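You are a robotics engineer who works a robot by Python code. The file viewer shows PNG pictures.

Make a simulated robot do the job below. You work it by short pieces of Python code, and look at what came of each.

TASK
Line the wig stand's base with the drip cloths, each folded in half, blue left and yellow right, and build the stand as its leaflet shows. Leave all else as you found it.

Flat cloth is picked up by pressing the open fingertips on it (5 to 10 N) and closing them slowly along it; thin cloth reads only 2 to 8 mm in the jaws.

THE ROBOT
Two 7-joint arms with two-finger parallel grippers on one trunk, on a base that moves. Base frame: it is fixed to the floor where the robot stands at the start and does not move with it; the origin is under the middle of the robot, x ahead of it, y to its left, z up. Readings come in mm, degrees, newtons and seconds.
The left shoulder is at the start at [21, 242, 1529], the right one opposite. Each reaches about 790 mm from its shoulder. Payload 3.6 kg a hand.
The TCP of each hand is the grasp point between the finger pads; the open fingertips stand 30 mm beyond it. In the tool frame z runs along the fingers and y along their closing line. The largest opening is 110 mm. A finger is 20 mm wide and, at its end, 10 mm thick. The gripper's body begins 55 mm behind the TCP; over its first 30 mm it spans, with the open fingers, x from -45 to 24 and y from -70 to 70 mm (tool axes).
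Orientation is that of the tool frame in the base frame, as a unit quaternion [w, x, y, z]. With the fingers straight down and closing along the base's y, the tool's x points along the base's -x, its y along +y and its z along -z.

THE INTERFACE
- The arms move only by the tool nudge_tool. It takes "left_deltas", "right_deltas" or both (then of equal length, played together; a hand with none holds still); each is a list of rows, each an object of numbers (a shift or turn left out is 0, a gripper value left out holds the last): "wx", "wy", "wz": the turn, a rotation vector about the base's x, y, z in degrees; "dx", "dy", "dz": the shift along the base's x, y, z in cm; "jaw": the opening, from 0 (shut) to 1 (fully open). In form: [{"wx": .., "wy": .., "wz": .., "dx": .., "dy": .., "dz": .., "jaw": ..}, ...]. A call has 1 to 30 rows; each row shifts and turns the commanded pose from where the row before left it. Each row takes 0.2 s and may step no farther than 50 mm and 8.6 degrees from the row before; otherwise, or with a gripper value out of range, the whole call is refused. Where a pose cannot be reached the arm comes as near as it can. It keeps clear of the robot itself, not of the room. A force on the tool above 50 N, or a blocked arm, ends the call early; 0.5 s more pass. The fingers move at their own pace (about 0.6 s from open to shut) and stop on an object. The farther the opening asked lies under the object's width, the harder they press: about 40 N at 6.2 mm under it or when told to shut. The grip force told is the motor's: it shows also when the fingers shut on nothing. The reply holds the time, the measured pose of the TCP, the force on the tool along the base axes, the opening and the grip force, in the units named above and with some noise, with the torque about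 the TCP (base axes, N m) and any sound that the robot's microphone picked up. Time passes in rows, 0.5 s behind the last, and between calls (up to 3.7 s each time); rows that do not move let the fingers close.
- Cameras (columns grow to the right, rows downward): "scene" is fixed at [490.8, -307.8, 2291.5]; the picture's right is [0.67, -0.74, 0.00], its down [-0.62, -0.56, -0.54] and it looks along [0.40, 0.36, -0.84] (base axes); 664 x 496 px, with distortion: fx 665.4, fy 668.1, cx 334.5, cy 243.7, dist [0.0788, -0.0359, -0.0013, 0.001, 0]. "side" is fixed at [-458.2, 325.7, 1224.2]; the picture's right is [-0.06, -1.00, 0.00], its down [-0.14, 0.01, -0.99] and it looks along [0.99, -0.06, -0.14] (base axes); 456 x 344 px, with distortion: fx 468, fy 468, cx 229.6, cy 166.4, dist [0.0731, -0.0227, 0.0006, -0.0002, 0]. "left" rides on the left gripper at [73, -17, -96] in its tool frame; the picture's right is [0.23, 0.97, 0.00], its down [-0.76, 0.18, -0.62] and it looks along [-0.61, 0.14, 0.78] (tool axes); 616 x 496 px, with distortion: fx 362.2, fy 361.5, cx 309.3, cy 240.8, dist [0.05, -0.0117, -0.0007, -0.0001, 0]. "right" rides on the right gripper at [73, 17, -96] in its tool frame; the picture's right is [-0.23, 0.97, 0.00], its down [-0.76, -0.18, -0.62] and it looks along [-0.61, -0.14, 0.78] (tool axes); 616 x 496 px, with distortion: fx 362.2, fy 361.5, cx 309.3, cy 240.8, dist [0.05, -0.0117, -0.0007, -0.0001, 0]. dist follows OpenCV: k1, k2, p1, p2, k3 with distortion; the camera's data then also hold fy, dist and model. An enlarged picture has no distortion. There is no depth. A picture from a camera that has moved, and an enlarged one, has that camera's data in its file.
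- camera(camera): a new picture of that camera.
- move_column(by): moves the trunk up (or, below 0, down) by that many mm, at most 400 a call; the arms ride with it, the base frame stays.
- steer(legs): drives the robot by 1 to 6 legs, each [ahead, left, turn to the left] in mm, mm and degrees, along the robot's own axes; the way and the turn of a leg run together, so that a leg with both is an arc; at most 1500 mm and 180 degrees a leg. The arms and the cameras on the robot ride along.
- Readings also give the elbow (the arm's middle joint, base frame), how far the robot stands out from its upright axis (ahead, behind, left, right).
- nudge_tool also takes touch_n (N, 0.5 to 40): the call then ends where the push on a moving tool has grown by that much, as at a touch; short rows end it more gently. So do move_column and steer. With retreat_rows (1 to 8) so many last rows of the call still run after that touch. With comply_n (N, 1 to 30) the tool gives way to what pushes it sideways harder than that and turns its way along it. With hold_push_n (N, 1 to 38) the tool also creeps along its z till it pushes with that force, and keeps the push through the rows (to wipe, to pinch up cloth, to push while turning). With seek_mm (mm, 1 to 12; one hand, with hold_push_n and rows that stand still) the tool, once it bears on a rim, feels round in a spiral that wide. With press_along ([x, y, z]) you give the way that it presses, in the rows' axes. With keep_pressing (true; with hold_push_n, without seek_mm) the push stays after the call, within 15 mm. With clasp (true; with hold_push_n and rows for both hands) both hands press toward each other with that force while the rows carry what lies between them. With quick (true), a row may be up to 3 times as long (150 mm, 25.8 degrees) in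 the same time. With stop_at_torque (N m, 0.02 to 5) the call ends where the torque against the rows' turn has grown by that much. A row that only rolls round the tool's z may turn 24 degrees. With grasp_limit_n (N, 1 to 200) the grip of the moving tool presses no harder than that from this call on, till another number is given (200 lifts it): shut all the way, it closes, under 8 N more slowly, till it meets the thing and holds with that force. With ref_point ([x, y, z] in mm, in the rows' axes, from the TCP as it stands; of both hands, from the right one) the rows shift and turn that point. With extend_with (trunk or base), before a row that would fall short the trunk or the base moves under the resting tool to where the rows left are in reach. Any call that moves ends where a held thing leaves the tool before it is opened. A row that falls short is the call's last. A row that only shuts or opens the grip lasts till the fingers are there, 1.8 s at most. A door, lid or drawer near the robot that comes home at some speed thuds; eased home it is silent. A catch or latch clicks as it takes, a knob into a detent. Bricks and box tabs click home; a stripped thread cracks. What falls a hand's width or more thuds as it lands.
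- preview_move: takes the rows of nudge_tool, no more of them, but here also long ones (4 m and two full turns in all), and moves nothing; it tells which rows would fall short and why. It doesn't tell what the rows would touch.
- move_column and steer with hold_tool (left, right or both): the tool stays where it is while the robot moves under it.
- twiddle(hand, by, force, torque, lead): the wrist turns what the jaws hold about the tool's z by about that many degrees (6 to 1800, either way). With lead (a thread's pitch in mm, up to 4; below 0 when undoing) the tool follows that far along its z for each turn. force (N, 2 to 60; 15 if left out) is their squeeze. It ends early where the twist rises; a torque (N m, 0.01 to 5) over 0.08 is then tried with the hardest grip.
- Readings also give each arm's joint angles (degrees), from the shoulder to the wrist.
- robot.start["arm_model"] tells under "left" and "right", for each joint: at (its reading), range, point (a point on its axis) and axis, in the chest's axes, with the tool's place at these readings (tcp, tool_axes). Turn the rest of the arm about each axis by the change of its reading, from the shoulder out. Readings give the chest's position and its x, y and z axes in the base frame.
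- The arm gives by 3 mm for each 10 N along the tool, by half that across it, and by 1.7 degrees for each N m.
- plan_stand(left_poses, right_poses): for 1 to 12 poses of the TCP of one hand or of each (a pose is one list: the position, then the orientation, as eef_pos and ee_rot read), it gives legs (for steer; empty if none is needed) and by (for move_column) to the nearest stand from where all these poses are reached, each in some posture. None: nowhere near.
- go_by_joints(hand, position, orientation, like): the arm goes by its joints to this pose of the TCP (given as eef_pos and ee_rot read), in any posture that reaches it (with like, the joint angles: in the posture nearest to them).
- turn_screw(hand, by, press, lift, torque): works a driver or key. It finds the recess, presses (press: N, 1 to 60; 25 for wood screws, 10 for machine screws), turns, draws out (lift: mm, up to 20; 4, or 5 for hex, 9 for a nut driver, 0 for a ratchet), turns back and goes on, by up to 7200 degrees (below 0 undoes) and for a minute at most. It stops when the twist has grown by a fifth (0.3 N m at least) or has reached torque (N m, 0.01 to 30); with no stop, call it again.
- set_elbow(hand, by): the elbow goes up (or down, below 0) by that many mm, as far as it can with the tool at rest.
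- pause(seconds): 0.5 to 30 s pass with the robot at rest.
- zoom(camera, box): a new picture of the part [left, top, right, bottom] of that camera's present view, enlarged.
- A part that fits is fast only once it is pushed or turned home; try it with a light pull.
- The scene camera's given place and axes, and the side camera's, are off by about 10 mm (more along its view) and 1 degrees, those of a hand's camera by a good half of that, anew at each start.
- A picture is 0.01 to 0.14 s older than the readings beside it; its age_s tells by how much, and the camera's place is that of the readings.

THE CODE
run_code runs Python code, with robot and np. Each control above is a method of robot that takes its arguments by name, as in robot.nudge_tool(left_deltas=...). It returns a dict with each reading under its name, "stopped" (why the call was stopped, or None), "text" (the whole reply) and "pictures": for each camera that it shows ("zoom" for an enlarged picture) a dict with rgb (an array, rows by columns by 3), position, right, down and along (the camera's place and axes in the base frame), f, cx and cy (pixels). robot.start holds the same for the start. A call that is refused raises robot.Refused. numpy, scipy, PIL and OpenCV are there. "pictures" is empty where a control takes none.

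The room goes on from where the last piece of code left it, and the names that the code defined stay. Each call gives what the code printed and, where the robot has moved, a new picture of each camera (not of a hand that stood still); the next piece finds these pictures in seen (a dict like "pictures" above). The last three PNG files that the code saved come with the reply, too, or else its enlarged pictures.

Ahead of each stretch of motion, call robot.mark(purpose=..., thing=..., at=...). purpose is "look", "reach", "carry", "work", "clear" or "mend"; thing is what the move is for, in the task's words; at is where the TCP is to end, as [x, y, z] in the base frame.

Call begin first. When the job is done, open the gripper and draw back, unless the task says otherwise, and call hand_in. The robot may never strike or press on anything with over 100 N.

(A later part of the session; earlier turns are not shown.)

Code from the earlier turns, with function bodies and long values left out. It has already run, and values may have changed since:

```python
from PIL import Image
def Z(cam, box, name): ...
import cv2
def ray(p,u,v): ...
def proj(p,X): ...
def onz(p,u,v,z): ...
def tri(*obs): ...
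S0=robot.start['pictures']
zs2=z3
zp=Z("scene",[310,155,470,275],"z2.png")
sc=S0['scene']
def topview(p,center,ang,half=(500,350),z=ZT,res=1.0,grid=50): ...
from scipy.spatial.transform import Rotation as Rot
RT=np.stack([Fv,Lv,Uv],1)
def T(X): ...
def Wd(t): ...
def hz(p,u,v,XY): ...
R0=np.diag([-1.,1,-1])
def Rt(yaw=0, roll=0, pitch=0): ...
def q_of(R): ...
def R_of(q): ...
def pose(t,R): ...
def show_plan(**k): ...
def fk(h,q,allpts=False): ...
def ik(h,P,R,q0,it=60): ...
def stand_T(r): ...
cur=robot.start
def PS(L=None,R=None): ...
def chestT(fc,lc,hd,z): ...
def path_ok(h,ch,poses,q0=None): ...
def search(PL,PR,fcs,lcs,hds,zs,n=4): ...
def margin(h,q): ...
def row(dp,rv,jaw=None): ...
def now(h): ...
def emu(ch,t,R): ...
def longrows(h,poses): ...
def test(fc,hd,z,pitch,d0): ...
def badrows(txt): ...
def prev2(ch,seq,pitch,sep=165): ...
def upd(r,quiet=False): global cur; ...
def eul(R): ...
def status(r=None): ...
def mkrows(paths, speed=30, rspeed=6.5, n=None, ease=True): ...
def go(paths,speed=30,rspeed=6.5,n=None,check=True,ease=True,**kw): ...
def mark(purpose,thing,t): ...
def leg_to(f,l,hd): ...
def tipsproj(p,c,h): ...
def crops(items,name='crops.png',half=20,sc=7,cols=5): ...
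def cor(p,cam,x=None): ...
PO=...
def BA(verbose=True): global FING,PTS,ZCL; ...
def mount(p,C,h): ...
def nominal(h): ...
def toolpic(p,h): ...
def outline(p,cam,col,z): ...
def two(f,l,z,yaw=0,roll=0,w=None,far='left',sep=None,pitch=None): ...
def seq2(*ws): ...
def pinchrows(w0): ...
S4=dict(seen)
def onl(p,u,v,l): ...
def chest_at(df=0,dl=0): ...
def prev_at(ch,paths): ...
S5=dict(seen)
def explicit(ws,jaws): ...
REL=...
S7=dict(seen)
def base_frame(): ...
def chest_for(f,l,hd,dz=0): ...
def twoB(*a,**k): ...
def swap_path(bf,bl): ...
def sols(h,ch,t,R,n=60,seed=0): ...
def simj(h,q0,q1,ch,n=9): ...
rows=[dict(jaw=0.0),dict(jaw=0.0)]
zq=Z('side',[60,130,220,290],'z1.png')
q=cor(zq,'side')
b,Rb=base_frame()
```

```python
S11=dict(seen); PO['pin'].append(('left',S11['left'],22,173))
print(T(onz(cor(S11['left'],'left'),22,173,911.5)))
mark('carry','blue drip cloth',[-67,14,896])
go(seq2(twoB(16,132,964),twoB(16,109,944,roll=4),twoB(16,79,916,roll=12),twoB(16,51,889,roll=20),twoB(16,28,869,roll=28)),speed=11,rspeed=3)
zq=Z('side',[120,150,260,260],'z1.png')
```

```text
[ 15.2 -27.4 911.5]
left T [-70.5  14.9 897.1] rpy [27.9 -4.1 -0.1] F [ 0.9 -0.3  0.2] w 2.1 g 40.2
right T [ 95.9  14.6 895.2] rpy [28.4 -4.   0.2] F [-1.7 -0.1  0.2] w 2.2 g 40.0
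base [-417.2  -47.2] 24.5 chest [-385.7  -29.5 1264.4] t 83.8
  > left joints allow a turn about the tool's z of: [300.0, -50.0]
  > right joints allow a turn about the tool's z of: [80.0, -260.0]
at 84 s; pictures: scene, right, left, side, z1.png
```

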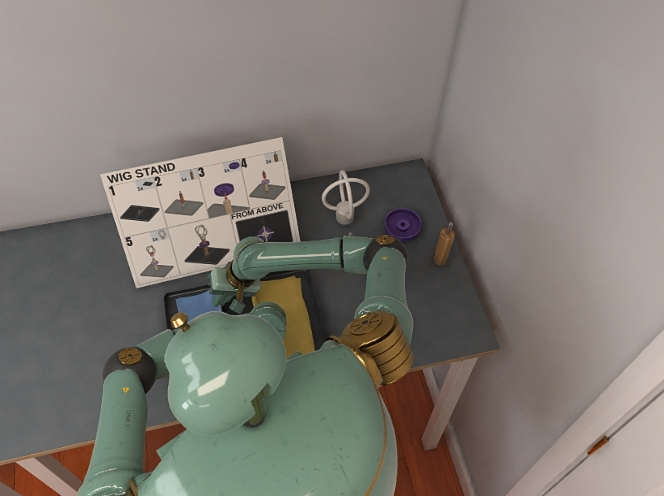

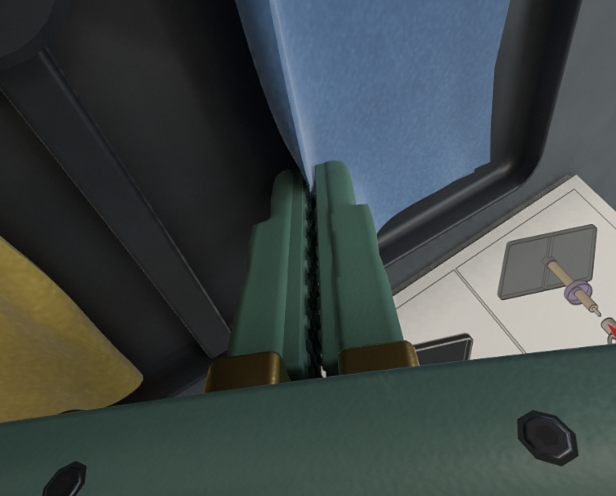

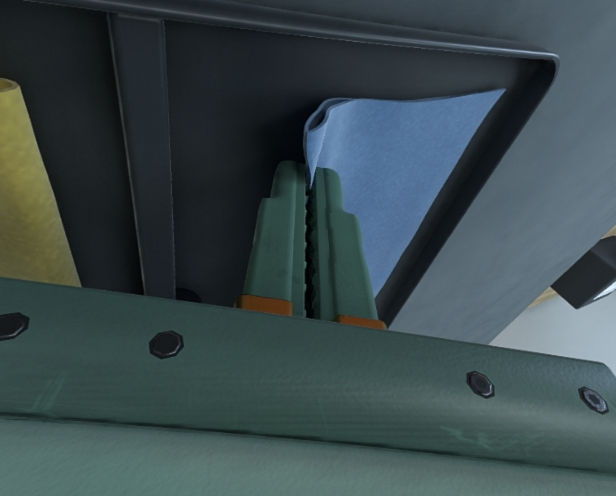

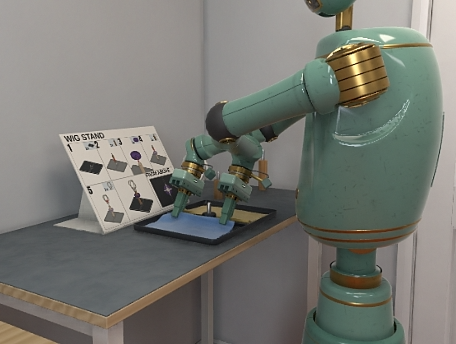

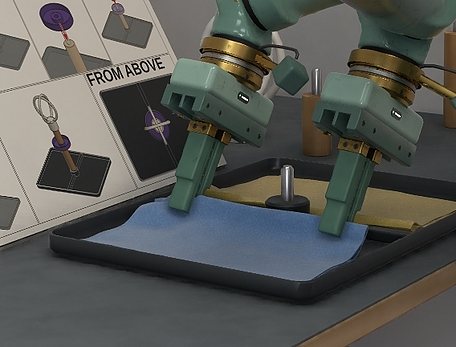

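```python
S12=dict(seen)
print([T(onz(cor(S12['left'],'left'),u,v,856)) for u,v in [(506,89),(430,210),(378,295)]],[T(onz(cor(S12['right'],'right'),u,v,856)) for u,v in [(509,0),(491,162),(400,213)]])
mark('clear','blue drip cloth',[-68,-6,990])
rows=explicit([twoB(16,-52-l,z,roll=-ro) for l,z,ro,j in REL],[j for *_,j in REL])
t=robot.preview_move(**rows)['text']; print(t)
if 'every row' in t: upd(robot.nudge_tool(**rows))
zq=Z('side',[120,150,290,260],'z1.png')
```

```text
[array([-102.3,  139.8,  856. ]), array([-25.5, 135.8, 856. ]), array([ 61.6, 132.1, 856. ])] [array([ 71.8, 130.1, 856. ]), array([144.4, 133.6, 856. ]), array([144.3,  74.5, 856. ])]
every row is in reach
left T [-67.3  -3.6 988.7] rpy [ 7.7 -3.9 -0.1] F [-0.4  0.4 -0.2] w 55.9 g 0.0
right T [ 97.2  -4.9 990.3] rpy [ 7.8 -4.2 -0.3] F [ 0.  -0.7  0.3] w 55.5 g 0.1
base [-417.2  -47.2] 24.5 chest [-385.5  -29.6 1264. ] t 86.5
  > left joints allow a turn about the tool's z of: [310.0, -60.0]
  > right joints allow a turn about the tool's z of: [60.0, -290.0]
at 86 s; pictures: scene, right, left, side, z1.png
```

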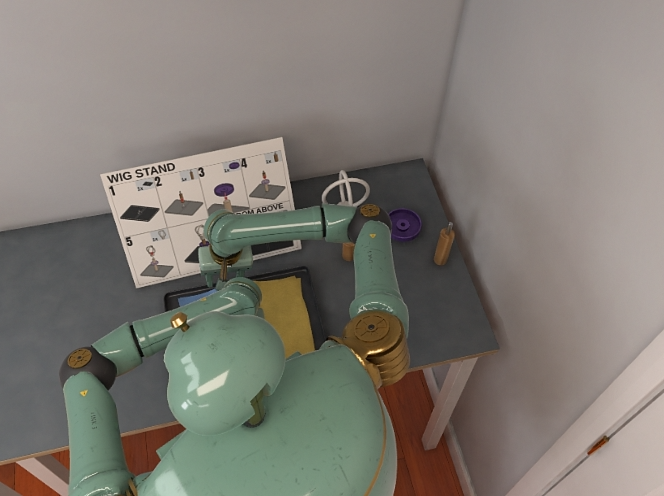

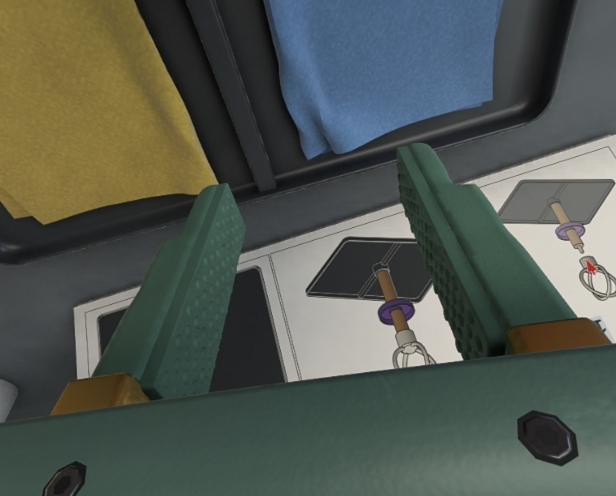

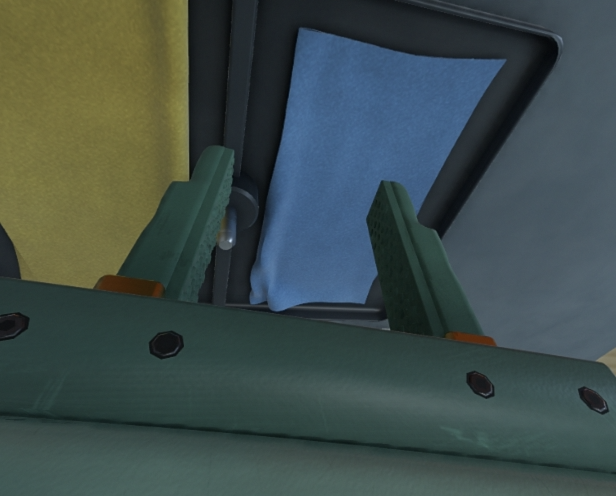

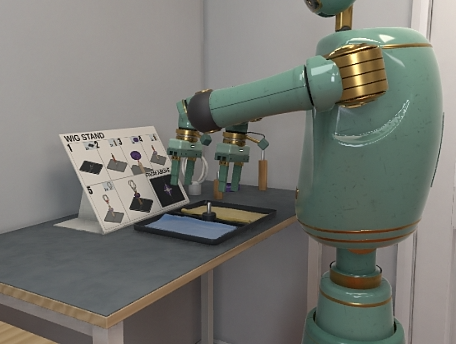

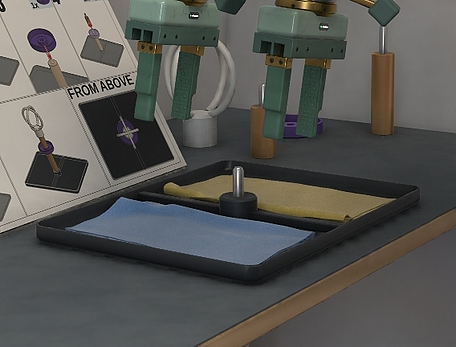

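```python
S13=dict(seen)
PO['short'].append(('left',S5['left'],44,206))
PO['dish']=[('left',S4['left'],143,219.5),('right',S5['right'],126,370),('right',S7['right'],53,361),('scene',zp,386,287)]
PO['pin'].append(('left',S13['left'],226,245))
BA()
q=cor(sc,'scene')
print('table',[T(onz(q,u,v,850)) for u,v in [(498,348),(423,158),(134,432)]])
print('baseboard',[T(onz(q,u,v,0)) for u,v in [(423,372),(463,495)]], 'wall corner',T(tri((q,445,70),(cor(S0['side'],'side'),203,50))[0]))
def circ(c,r,n=60,u=(1,0,0),v=(0,1,0),r2=None):
    t=np.linspace(0,2*np.pi,n); return np.array(c,float)+r*np.outer(np.cos(t),u)+(r2 or r)*np.outer(np.sin(t),v)
def overlay(p,cam,curves,name,sc_=2,col=(255,0,0)):
    im=cv2.resize(p['rgb'],None,fx=sc_,fy=sc_,interpolation=cv2.INTER_CUBIC); q=cor(p,cam)
    for c in curves:
        uv=(proj(q,Wd(c))+0.5)*sc_-0.5
        cv2.polylines(im,[np.round(uv*16).astype(np.int32)],False,col,1,cv2.LINE_AA,4)
    Image.fromarray(im).save(name)
def rod(xy,z0,z1,z2,r=16.5): return [circ([*xy,z0],r),circ([*xy,z1],r),circ([*xy,z2],4),circ([*xy,z1],5.5)]
def dish(xy,z0=850,R=48,H=18,hub=13): return [circ([*xy,z0],R),circ([*xy,z0+H],R),circ([*xy,z0+hub],16.5),circ([*xy,z0+hub],6)]
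def head(xy,z0=850,yaw=0):
    o=[circ([*xy,z0],24),circ([*xy,z0+42],24)]
    for a_ in (yaw,yaw+90): o.append(circ([*xy,z0+98],57,u=(np.cos(np.radians(a_)),np.sin(np.radians(a_)),0),v=(0,0,1),r2=57))
    return o
M=rod(PTS['long'][:2],850,970,1011)+rod(PTS['short'][:2],850,920,949)+dish(PTS['dish'][:2])+head(PTS['head'][:2])
overlay(zp,'scene',M,'z1.png'); overlay(zs2,'side',M+[circ([*PTS['pin'][:2],z],r) for z,r in ((911,4),(878,20.5),(878,6))],'z2.png',3)
```

```text
fing right [-0.1 -0.4]; fing right [-0.3  0.3]; fing right [ 0.2 -0.2]; fing right [-0.  -0.5]; fing left [ 0.1 -0.5]; fing left [ 0.3 -0.6]; fing left [0.5 0. ]; fing left [ 0.4 -0.6]; fing right [ 0.2 -0.1]; fing right [0.3 0.8]; fing right [-0.4  0.5]; fing left [0.2 0.4]; fing left [-1.1  0.3]; fing left [-0.4  1. ]; fing side [-0.7 -0. ]; fing side [0.6 0.1]; 
 yBL [ 126.  -259.4  851.3] right [-0.4  0.4] left [ 0.7 -0.6] scene [-0.2  0.1] left [-0.7  0. ] 
 yFL [-116.7 -243.2  851.2] right [-0.4  0. ] scene [0.  0.3] side [-0.7  0. ] 
 yBR [ 112.7 -507.6  851.1] right [0.3 0.8] scene [-0.4 -0.3] side [-0.  -0.3] left [-1.4 -0.5] right [ 1.7 -1.3] 
 yFR [-128.8 -492.8  851.2] scene [ 0.3 -0.3] right [ 0.3 -0.5] 
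 pin [ 16.  -27.1 911.6] right [0.1 1.1] scene [0.2 0.6] side [ 0.2 -0.1] right [-0.5  0.1] right [ 0.6 -0.5] left [0.3 0.7] left [-0.1 -0.2] 
 bFR [-119.9  199.2  851. ] left [-0.6 -1.1] scene [ 0.1 -0.1] side [ 0.  -0.2] left [0.8 1. ] 
 bFL [-121.6  449.1  851. ] scene [-0.5 -0.3] side [ 0.4 -0.1] 
 bBL [119.  448.1 851.4] scene [0.3 0.1] side [-0.4  0.2] left [ 0.2 -0.5] 
 bBR [123.2 199.8 851.1] scene [-0.1 -0.3] right [-0.1 -0.4] 
 short [ 171.4 -317.9  947.5] scene [0.1 0.4] side [0.  0.2] left [-0.2  0.8] 
 long [ 106.8 -544.1 1010.6] scene [-0. -0.] side [0. 0.] 
 head [ 290.9 -335.7 1008.9] scene [-0.2 -0.2] side [0.4 0.2] 
 dish [ 227.  -479.9  858.3] left [0.5 0.5] right [0.1 0.1] right [-0.4 -0.6] scene [ 0.2 -0. ] 
 {'scene': [0.55, -2.46, -3.67, 0.54, 0.86, -0.2], 'side': [6.44, -2.52, -3.02, -0.52, -0.15, -0.16], 'left': [1.88, 1.58, 0.68, -0.14, -0.07, 0.42], 'right': [-3.84, -1.15, 19.34, 0.49, 0.84, -0.35]} [851.2   9.5   0.7  30.1] 22.033940982814855
table [array([-158.5, -596.9,  850. ]), array([ 439.2, -603.4,  850. ]), array([-162.5,  247. ,  850. ])]
baseboard [array([ 137.4, -618.3,    0. ]), array([-298.5, -614.2,    0. ])] wall corner [ 297.8 -496.9 1371.7]
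at 86 s; pictures: z1.png, z2.png
```

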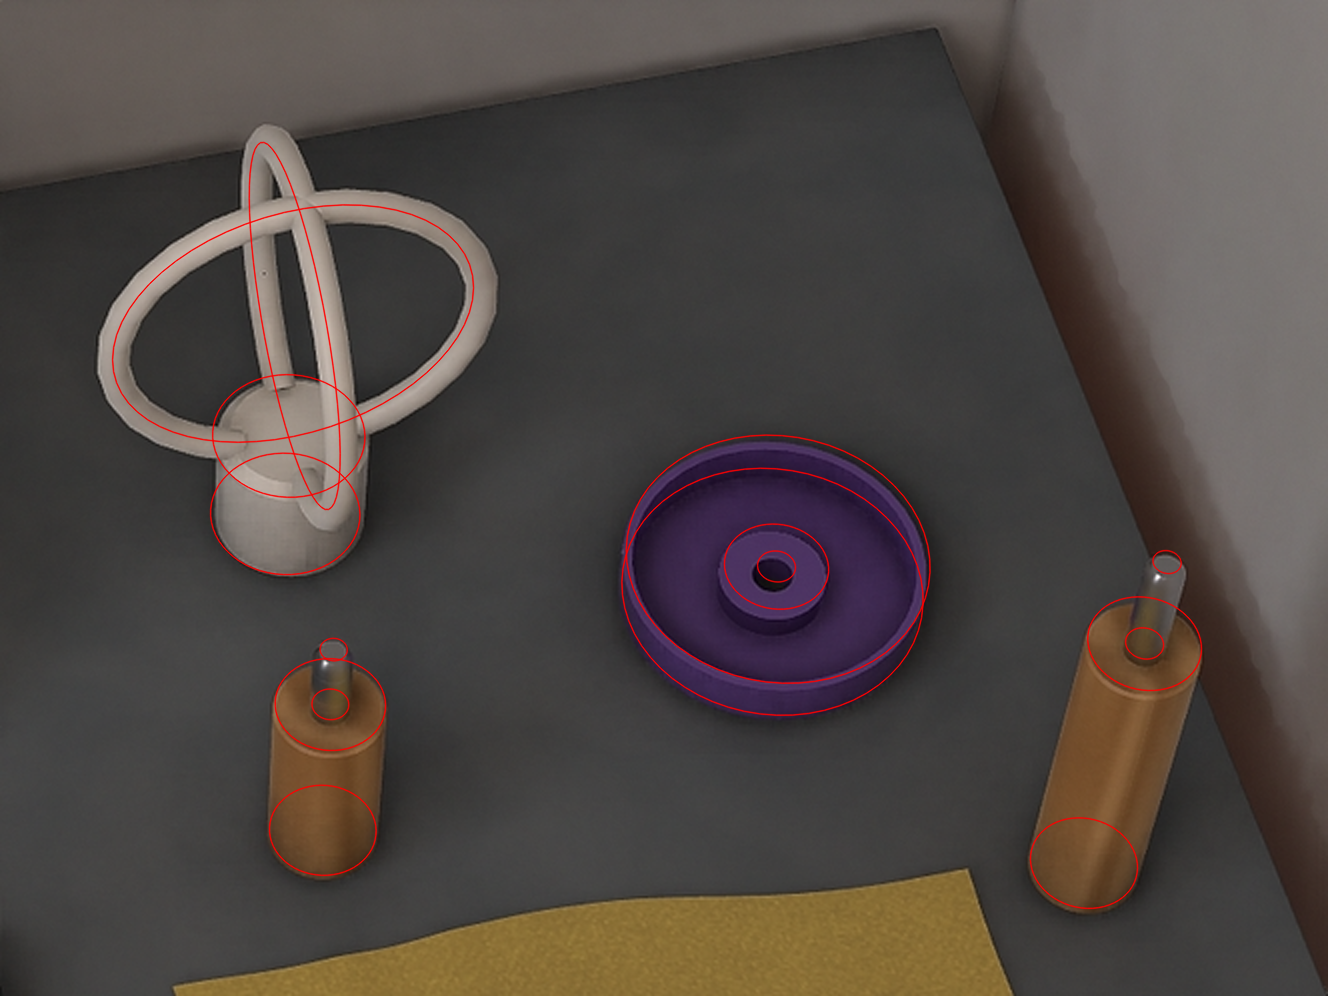

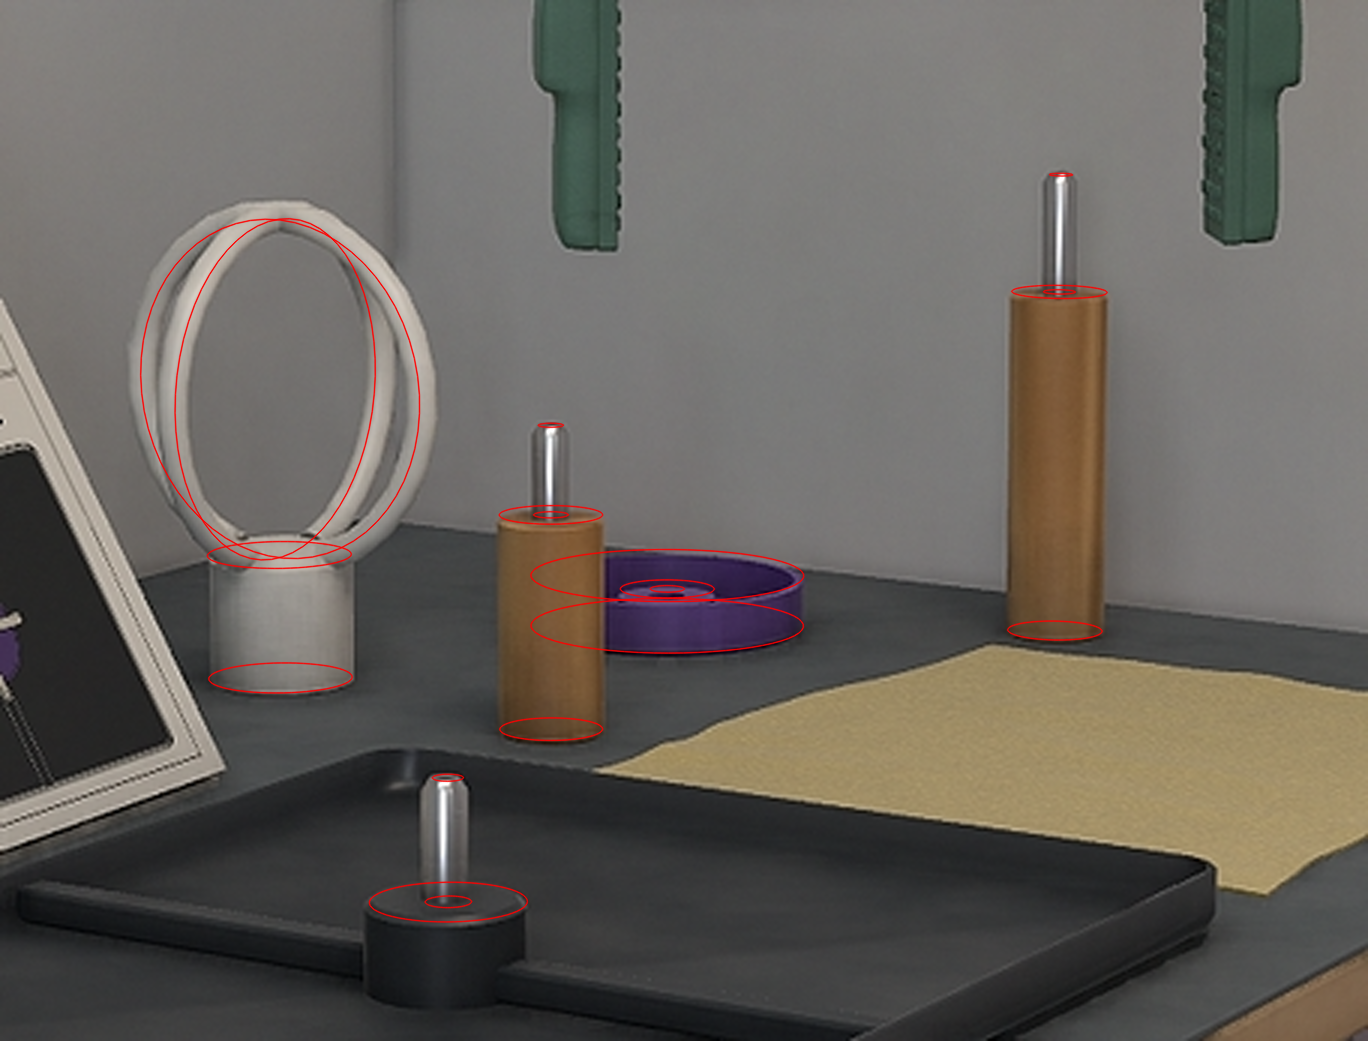

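```python
def Ry_(yaw,pitch=0): return RT@Rot.from_euler('ZY',[yaw,pitch],degrees=True).as_matrix()@R0
LP=PTS['long']
paths={'left':[([-62,110,1010],Ry_(-35,-22),70),([-45,235,1035],Ry_(-75,-48),90)],
       'right':[([102,-270,1045],Ry_(-32,0),58),([LP[0],LP[1],1062],Ry_(-65,0),60)]}
print(robot.preview_move(**mkrows({'right':paths['right']+[([LP[0],LP[1],960],Ry_(-65))]},speed=40))['text'])
mark('reach','long rod of the wig stand',[LP[0],LP[1],1062])
go(paths,speed=36,rspeed=7)
print(T(cur['right_elbow']),cur['right_joint angles'])
```

```text
every row is in reach
left T [ -44.3  233.5 1034.7] rpy [-46.9 -11.7 -79.8] F [-0.  -0.6 -0.3] w 88.8 g 0.0
right T [ 107.6 -542.3 1061.6] rpy [  0.    0.2 -64.6] F [ 0.3 -0.1  0. ] w 58.3 g 0.0
base [-417.2  -47.2] 24.5 chest [-386.8  -29.6 1263.5] t 91.1
  > left joints allow a turn about the tool's z of: [180.0, -240.0]
  > right joints allow a turn about the tool's z of: [70.0, -280.0]
[-178.7 -544.5 1279.9] [79.4, 104.0, -81.1, 85.2, 125.9, -101.5, 101.9]
at 91 s; pictures: scene, right, left, side
```

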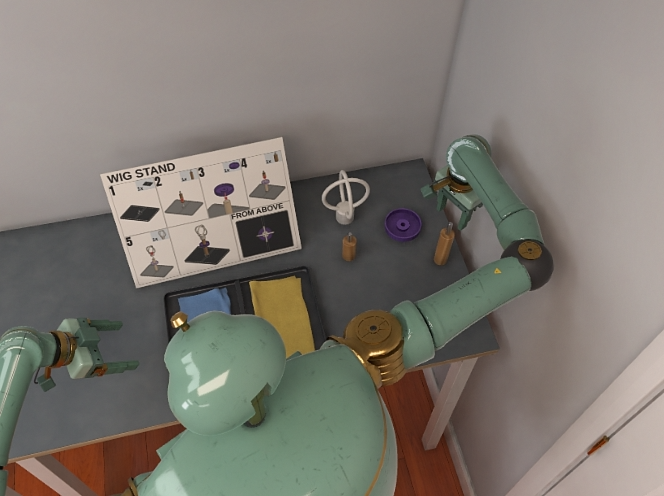

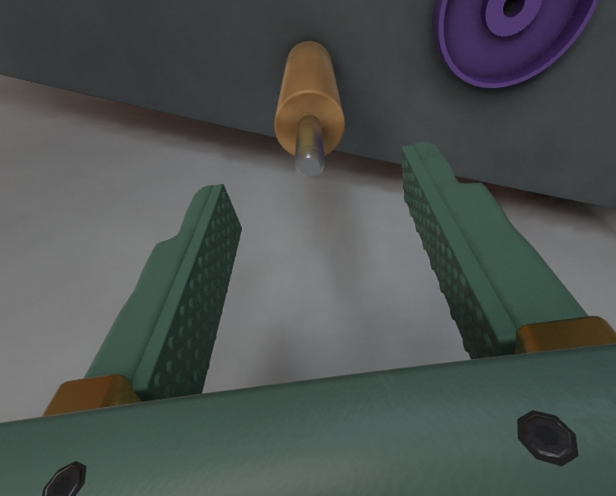

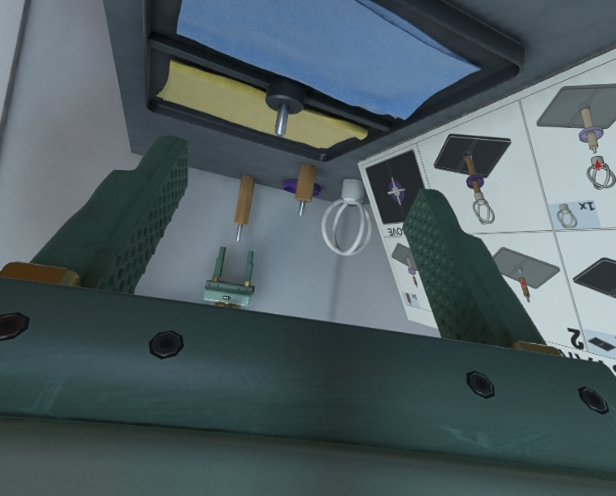

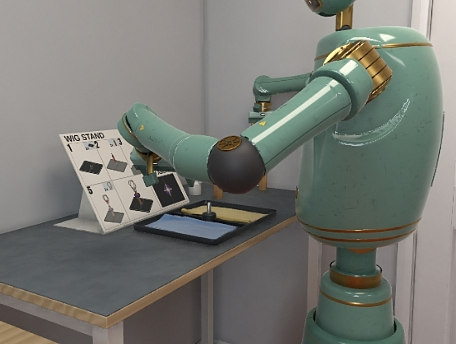

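```python
S14=dict(seen)
zq=Z('right',[220,25,410,190],'z1.png')
overlay(zq,'right',rod(LP[:2],849.5,968.5,1010.6),'z1.png')
zq2=Z('left',[220,60,350,165],'z2.png')
PIN=PTS['pin'].copy()
overlay(zq2,'left',[circ([*PIN[:2],z],r) for z,r in ((911,4),(878,20.5),(878,6))],'z2.png')
print(T(onz(cor(S14['right'],'right'),513,6,859.5)))
```

```text
[ 227.  -479.6  859.5]
at 91 s; pictures: z1.png, z2.png
```

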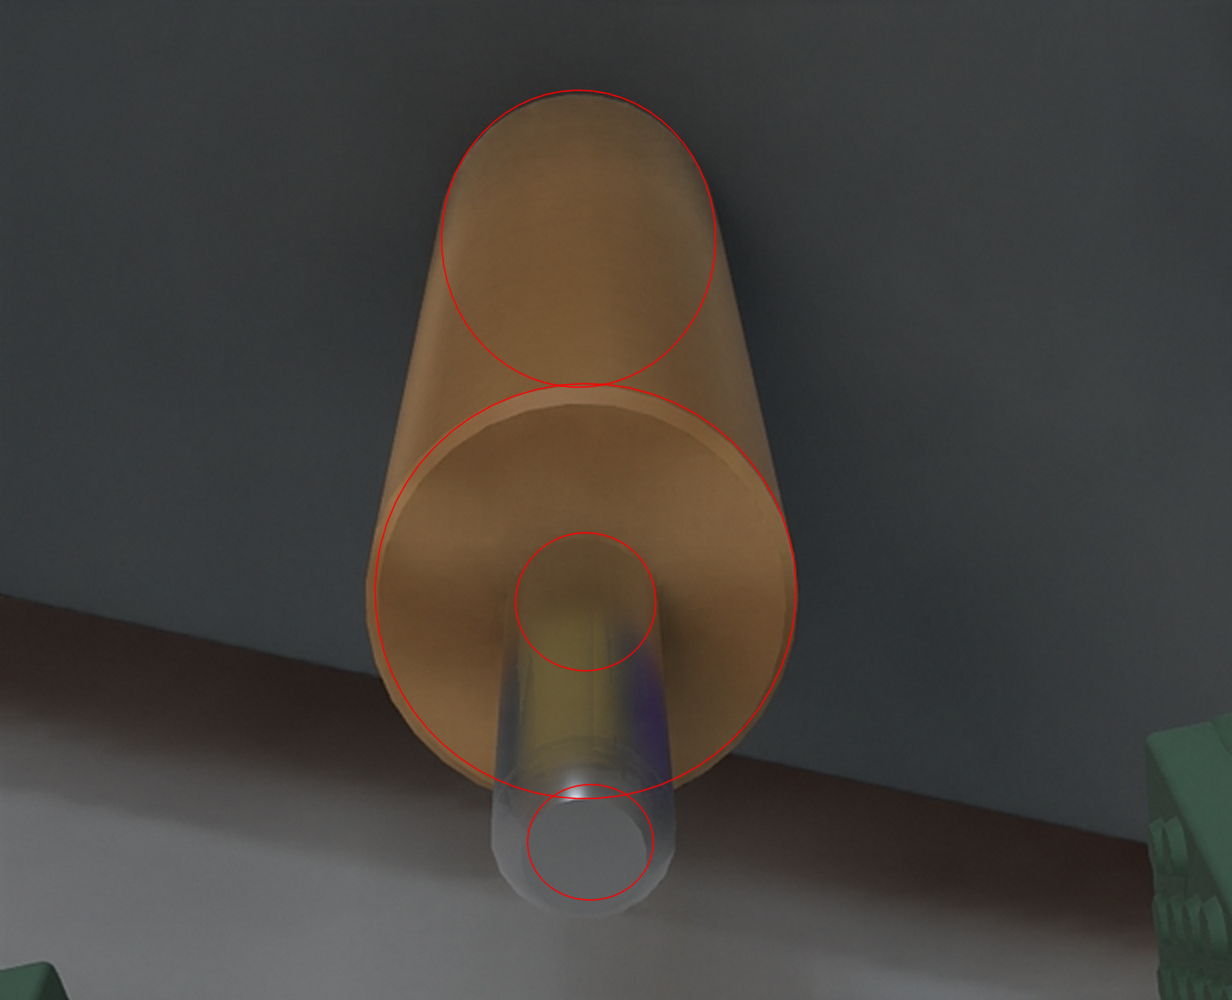

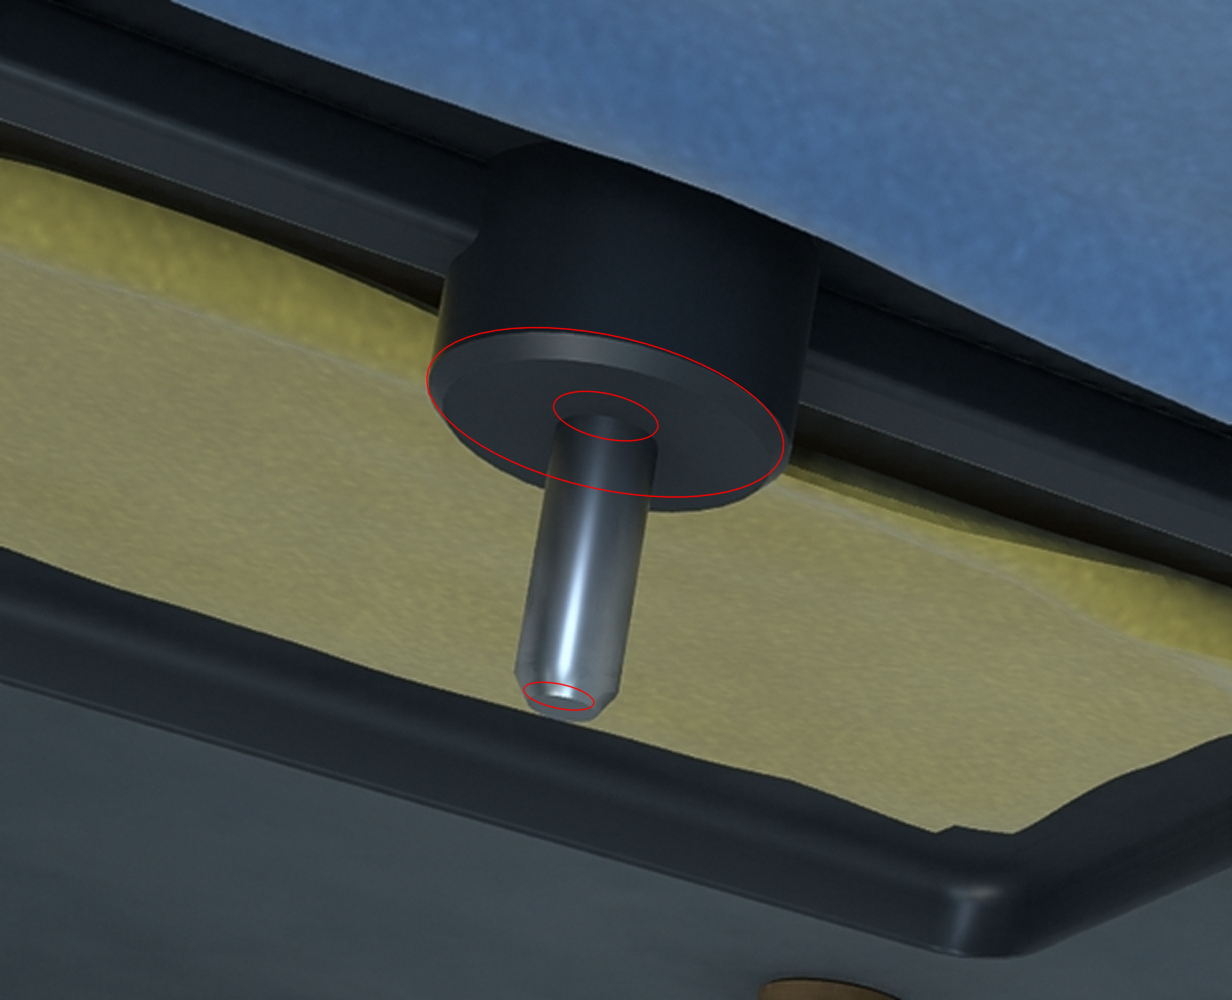

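```python
mark('reach','long rod of the wig stand',[LP[0],LP[1],961])
go({'right':[([LP[0]-0.4,LP[1]+0.5,961],Ry_(-65),None)]},speed=22)
upd(robot.nudge_tool(right_deltas=[dict(jaw=42/110),dict(jaw=34/110),dict(jaw=0.0)]))
G1=now('right'); print(T(cur['right_elbow']))
zq=Z('left',[200,160,280,260],'z1.png')
```

```text
left T [ -44.2  233.5 1034.5] rpy [-46.9 -11.7 -79.8] F [-0.5  0.2 -0.5] w 88.8 g 0.1
right T [ 105.  -544.6  961.7] rpy [  0.    0.2 -65.3] F [-0.6 -0.4 -0.1] w 58.3 g 0.0
base [-417.2  -47.2] 24.5 chest [-386.8  -29.6 1263.5] t 93.1
  > right joints allow a turn about the tool's z of: [80.0, -260.0]
left T [ -44.3  233.6 1034.5] rpy [-46.9 -11.7 -79.8] F [-0.2  0.5  0.4] w 88.8 g 0.0
right T [ 105.2 -545.3  963.7] rpy [ -0.2  -0.1 -65.2] F [ 0.9 -0.3  0.2] w 33.1 g 38.7
base [-417.2  -47.2] 24.5 chest [-386.8  -29.5 1263.5] t 94.5
  > right joints allow a turn about the tool's z of: [80.0, -260.0]
[-161.3 -537.3 1268.5]
at 95 s; pictures: scene, right, side, z1.png
```

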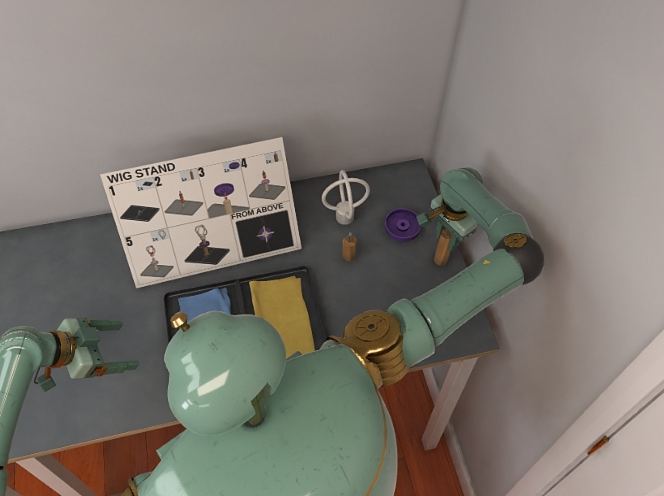

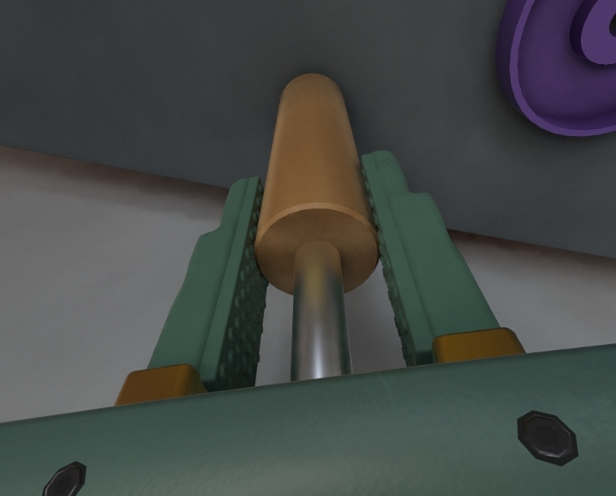

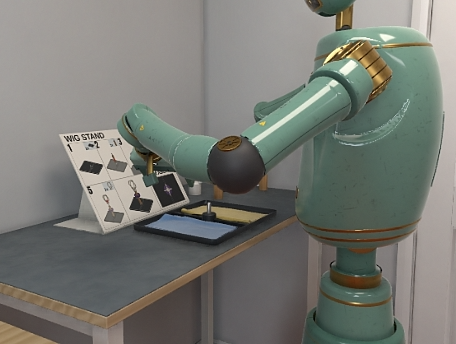

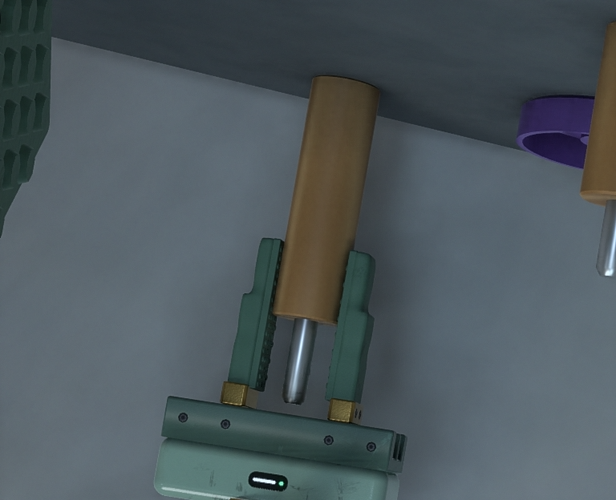

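```python
mark('carry','long rod of the wig stand',[PIN[0],PIN[1],1034])
go({'right':[([102,-535,1000],Ry_(-63),None),([60,-300,1048],Ry_(-34),None),([20,-55,1047],Ry_(-3),None),([PIN[0],PIN[1],1034],Ry_(0),None)]},speed=36)
def overlay_tool(p,curves,name):
    im=cv2.resize(p['rgb'],None,fx=2,fy=2,interpolation=cv2.INTER_CUBIC); q=cor(toolpic(p,'right'),'right')
    for c in curves:
        uv=(proj(q,c)+0.5)*2-0.5; cv2.polylines(im,[np.round(uv*16).astype(np.int32)],False,(255,0,0),1,cv2.LINE_AA,4)
    Image.fromarray(im).save(name)
def guide(p,cam,xy,r,z0,z1):
    o=T(cor(p,cam)['position']); d=np.array(xy)-o[:2]; n=np.array([-d[1],d[0]])/np.linalg.norm(d)
    return [np.array([[*(xy+s*r*n),z0],[*(xy+s*r*n),z1]]) for s in (-1,1)]
zq=Z('right',[170,50,470,310],'z1.png'); overlay_tool(zq,[circ([0,0,113],16.7),circ([0,0,-5],16.7)],'z1.png')
zq2=Z('left',[220,80,350,185],'z2.png')
overlay(zq2,'left',guide(zq2,'left',PIN[:2],6,880,912)+guide(zq2,'left',PIN[:2],16.7,921,960)+[circ([*PIN[:2],921],16.7)],'z2.png')
zq3=Z('side',[175,175,245,228],'z3.png')
overlay(zq3,'side',guide(zq3,'side',PIN[:2],6,880,912)+guide(zq3,'side',PIN[:2],16.7,921,960),'z3.png')
```

```text
left T [ -43.8  233.6 1034.3] rpy [-46.9 -11.7 -79.8] F [ 1.2  0.4 -0.1] w 88.8 g 0.1
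right T [  13.8  -26.9 1033.1] rpy [ 0.   0.3 -0.2] F [-0.2 -0.3 -0.2] w 33.1 g 38.9
base [-417.2  -47.2] 24.5 chest [-385.6  -30.5 1262.6] t 98.4
  > right joints allow a turn about the tool's z of: [40.0, -330.0]
at 98 s; pictures: scene, right, side, z1.png, z2.png, z3.png
```

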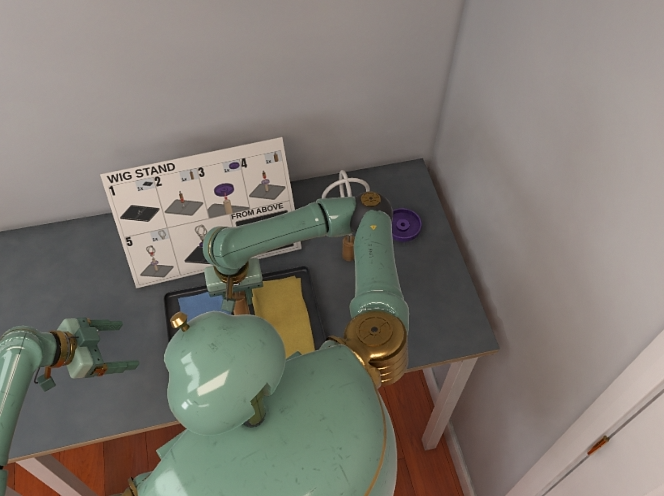

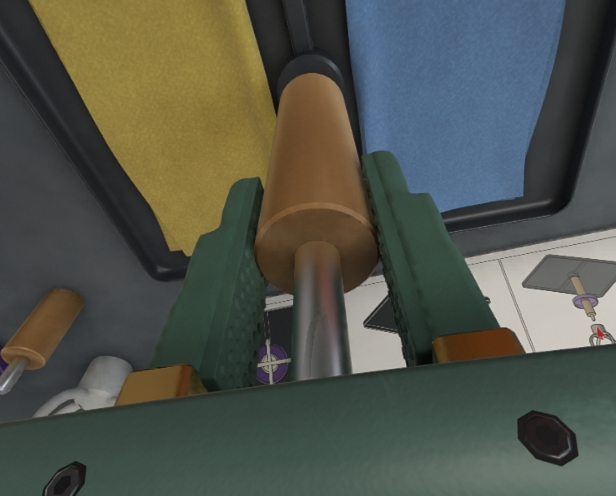

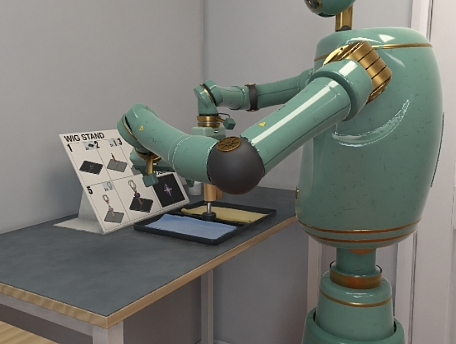

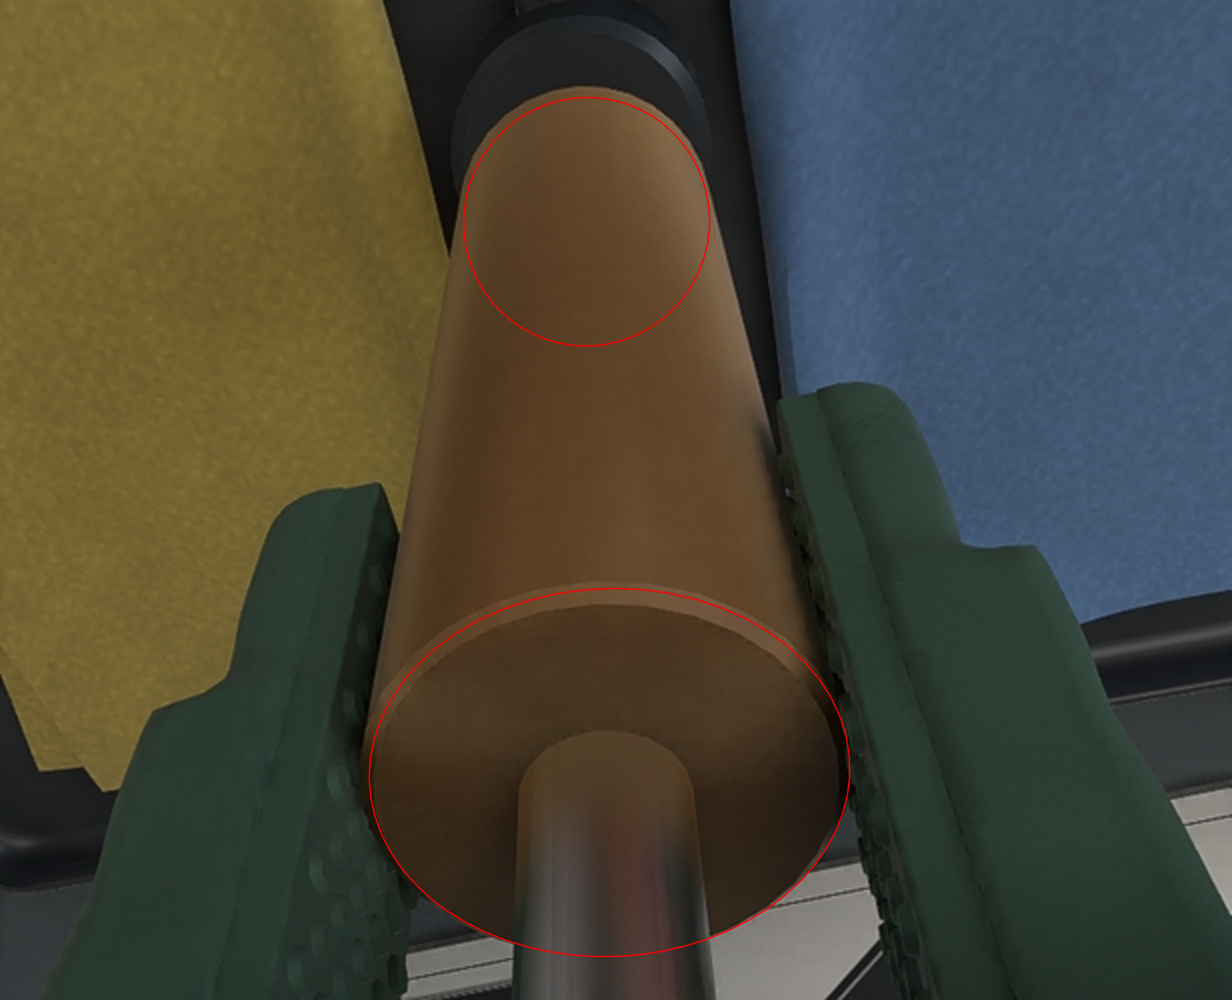

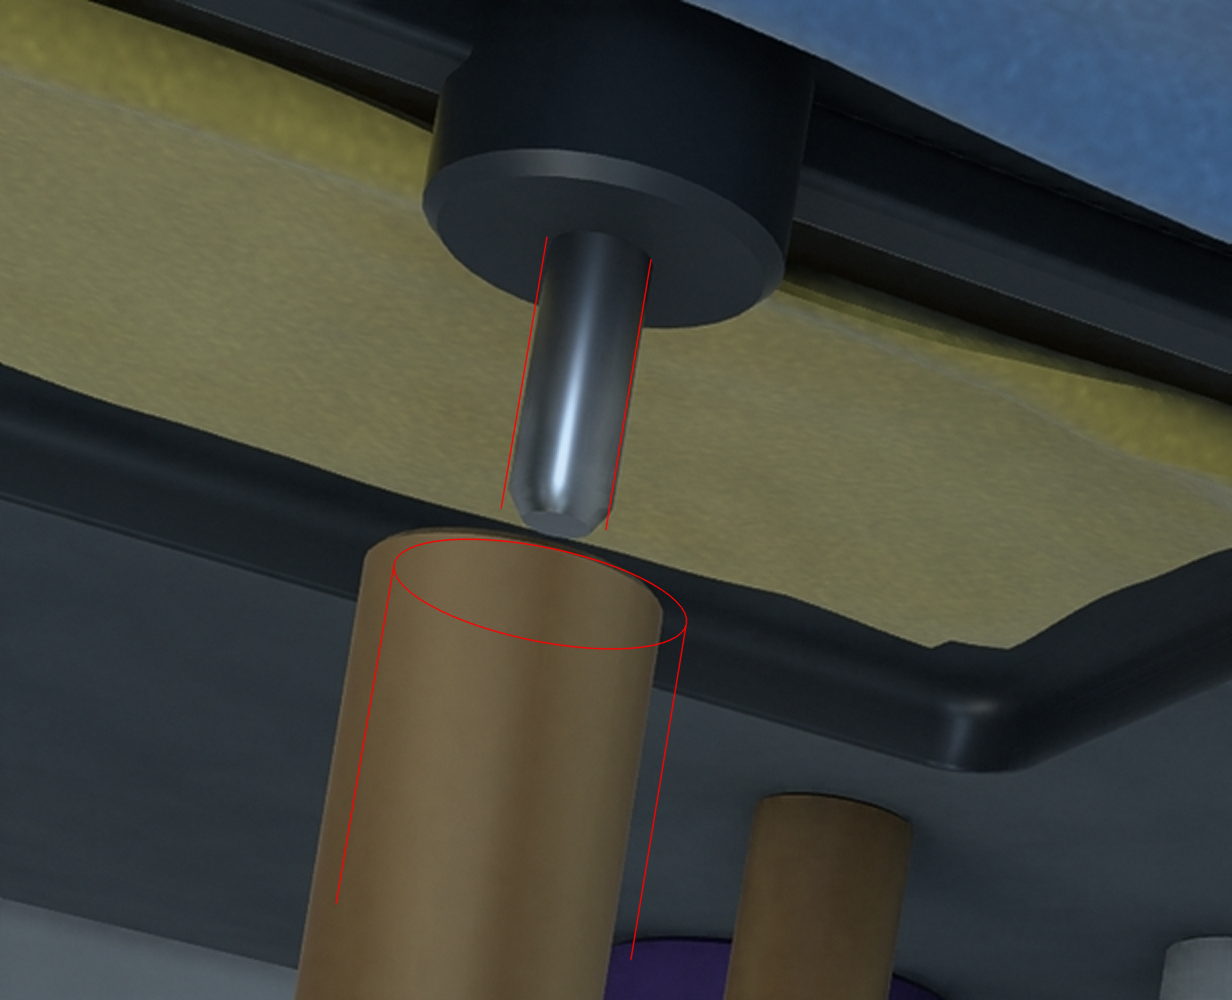

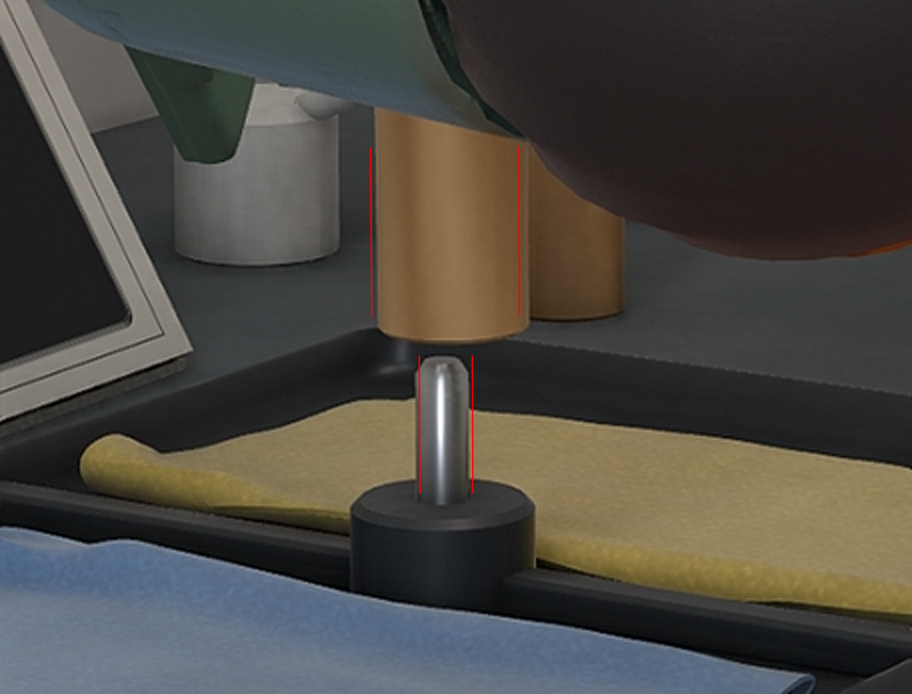

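```python
def trow(df=0,dl=0,dz=0,jaw=None): return row(RT@np.array([df,dl,dz],float),np.zeros(3),jaw)
mark('carry','long rod of the wig stand',[17,-27.5,993])
upd(robot.nudge_tool(right_deltas=[trow(3.7,-0.8,-0.5),trow(dz=-2)]+[trow(dz=-4)]*11,touch_n=6))
print(cur['right_moment'])
zq2=Z('left',[220,80,350,185],'z2.png'); zq3=Z('side',[175,175,245,228],'z3.png')
```

```text
STOPPED: stopped in row 13 (right hand): the force on the tool changed by as much as was asked; the commanded pose now lies on the row's line, as far along as the tool got
left T [ -44.3  233.6 1034.3] rpy [-46.9 -11.7 -79.8] F [ 0.1 -0.2  0.6] w 88.8 g 0.1
right T [ 18.9 -27.4 993.2] rpy [ 0.1  0.2 -0.2] F [-0.6  0.5 -1.2] w 33.1 g 38.4
base [-417.2  -47.2] 24.5 chest [-386.8  -29.8 1264.2] t 101.5
  > right joints allow a turn about the tool's z of: [40.0, -330.0]
  > stopped in row 13 (right hand): the force on the tool changed by as much as was asked; the commanded pose now lies on the row's line, as far along as the tool got
[0.03, 0.08, -0.02]
at 102 s; pictures: scene, right, side, z2.png, z3.png
```

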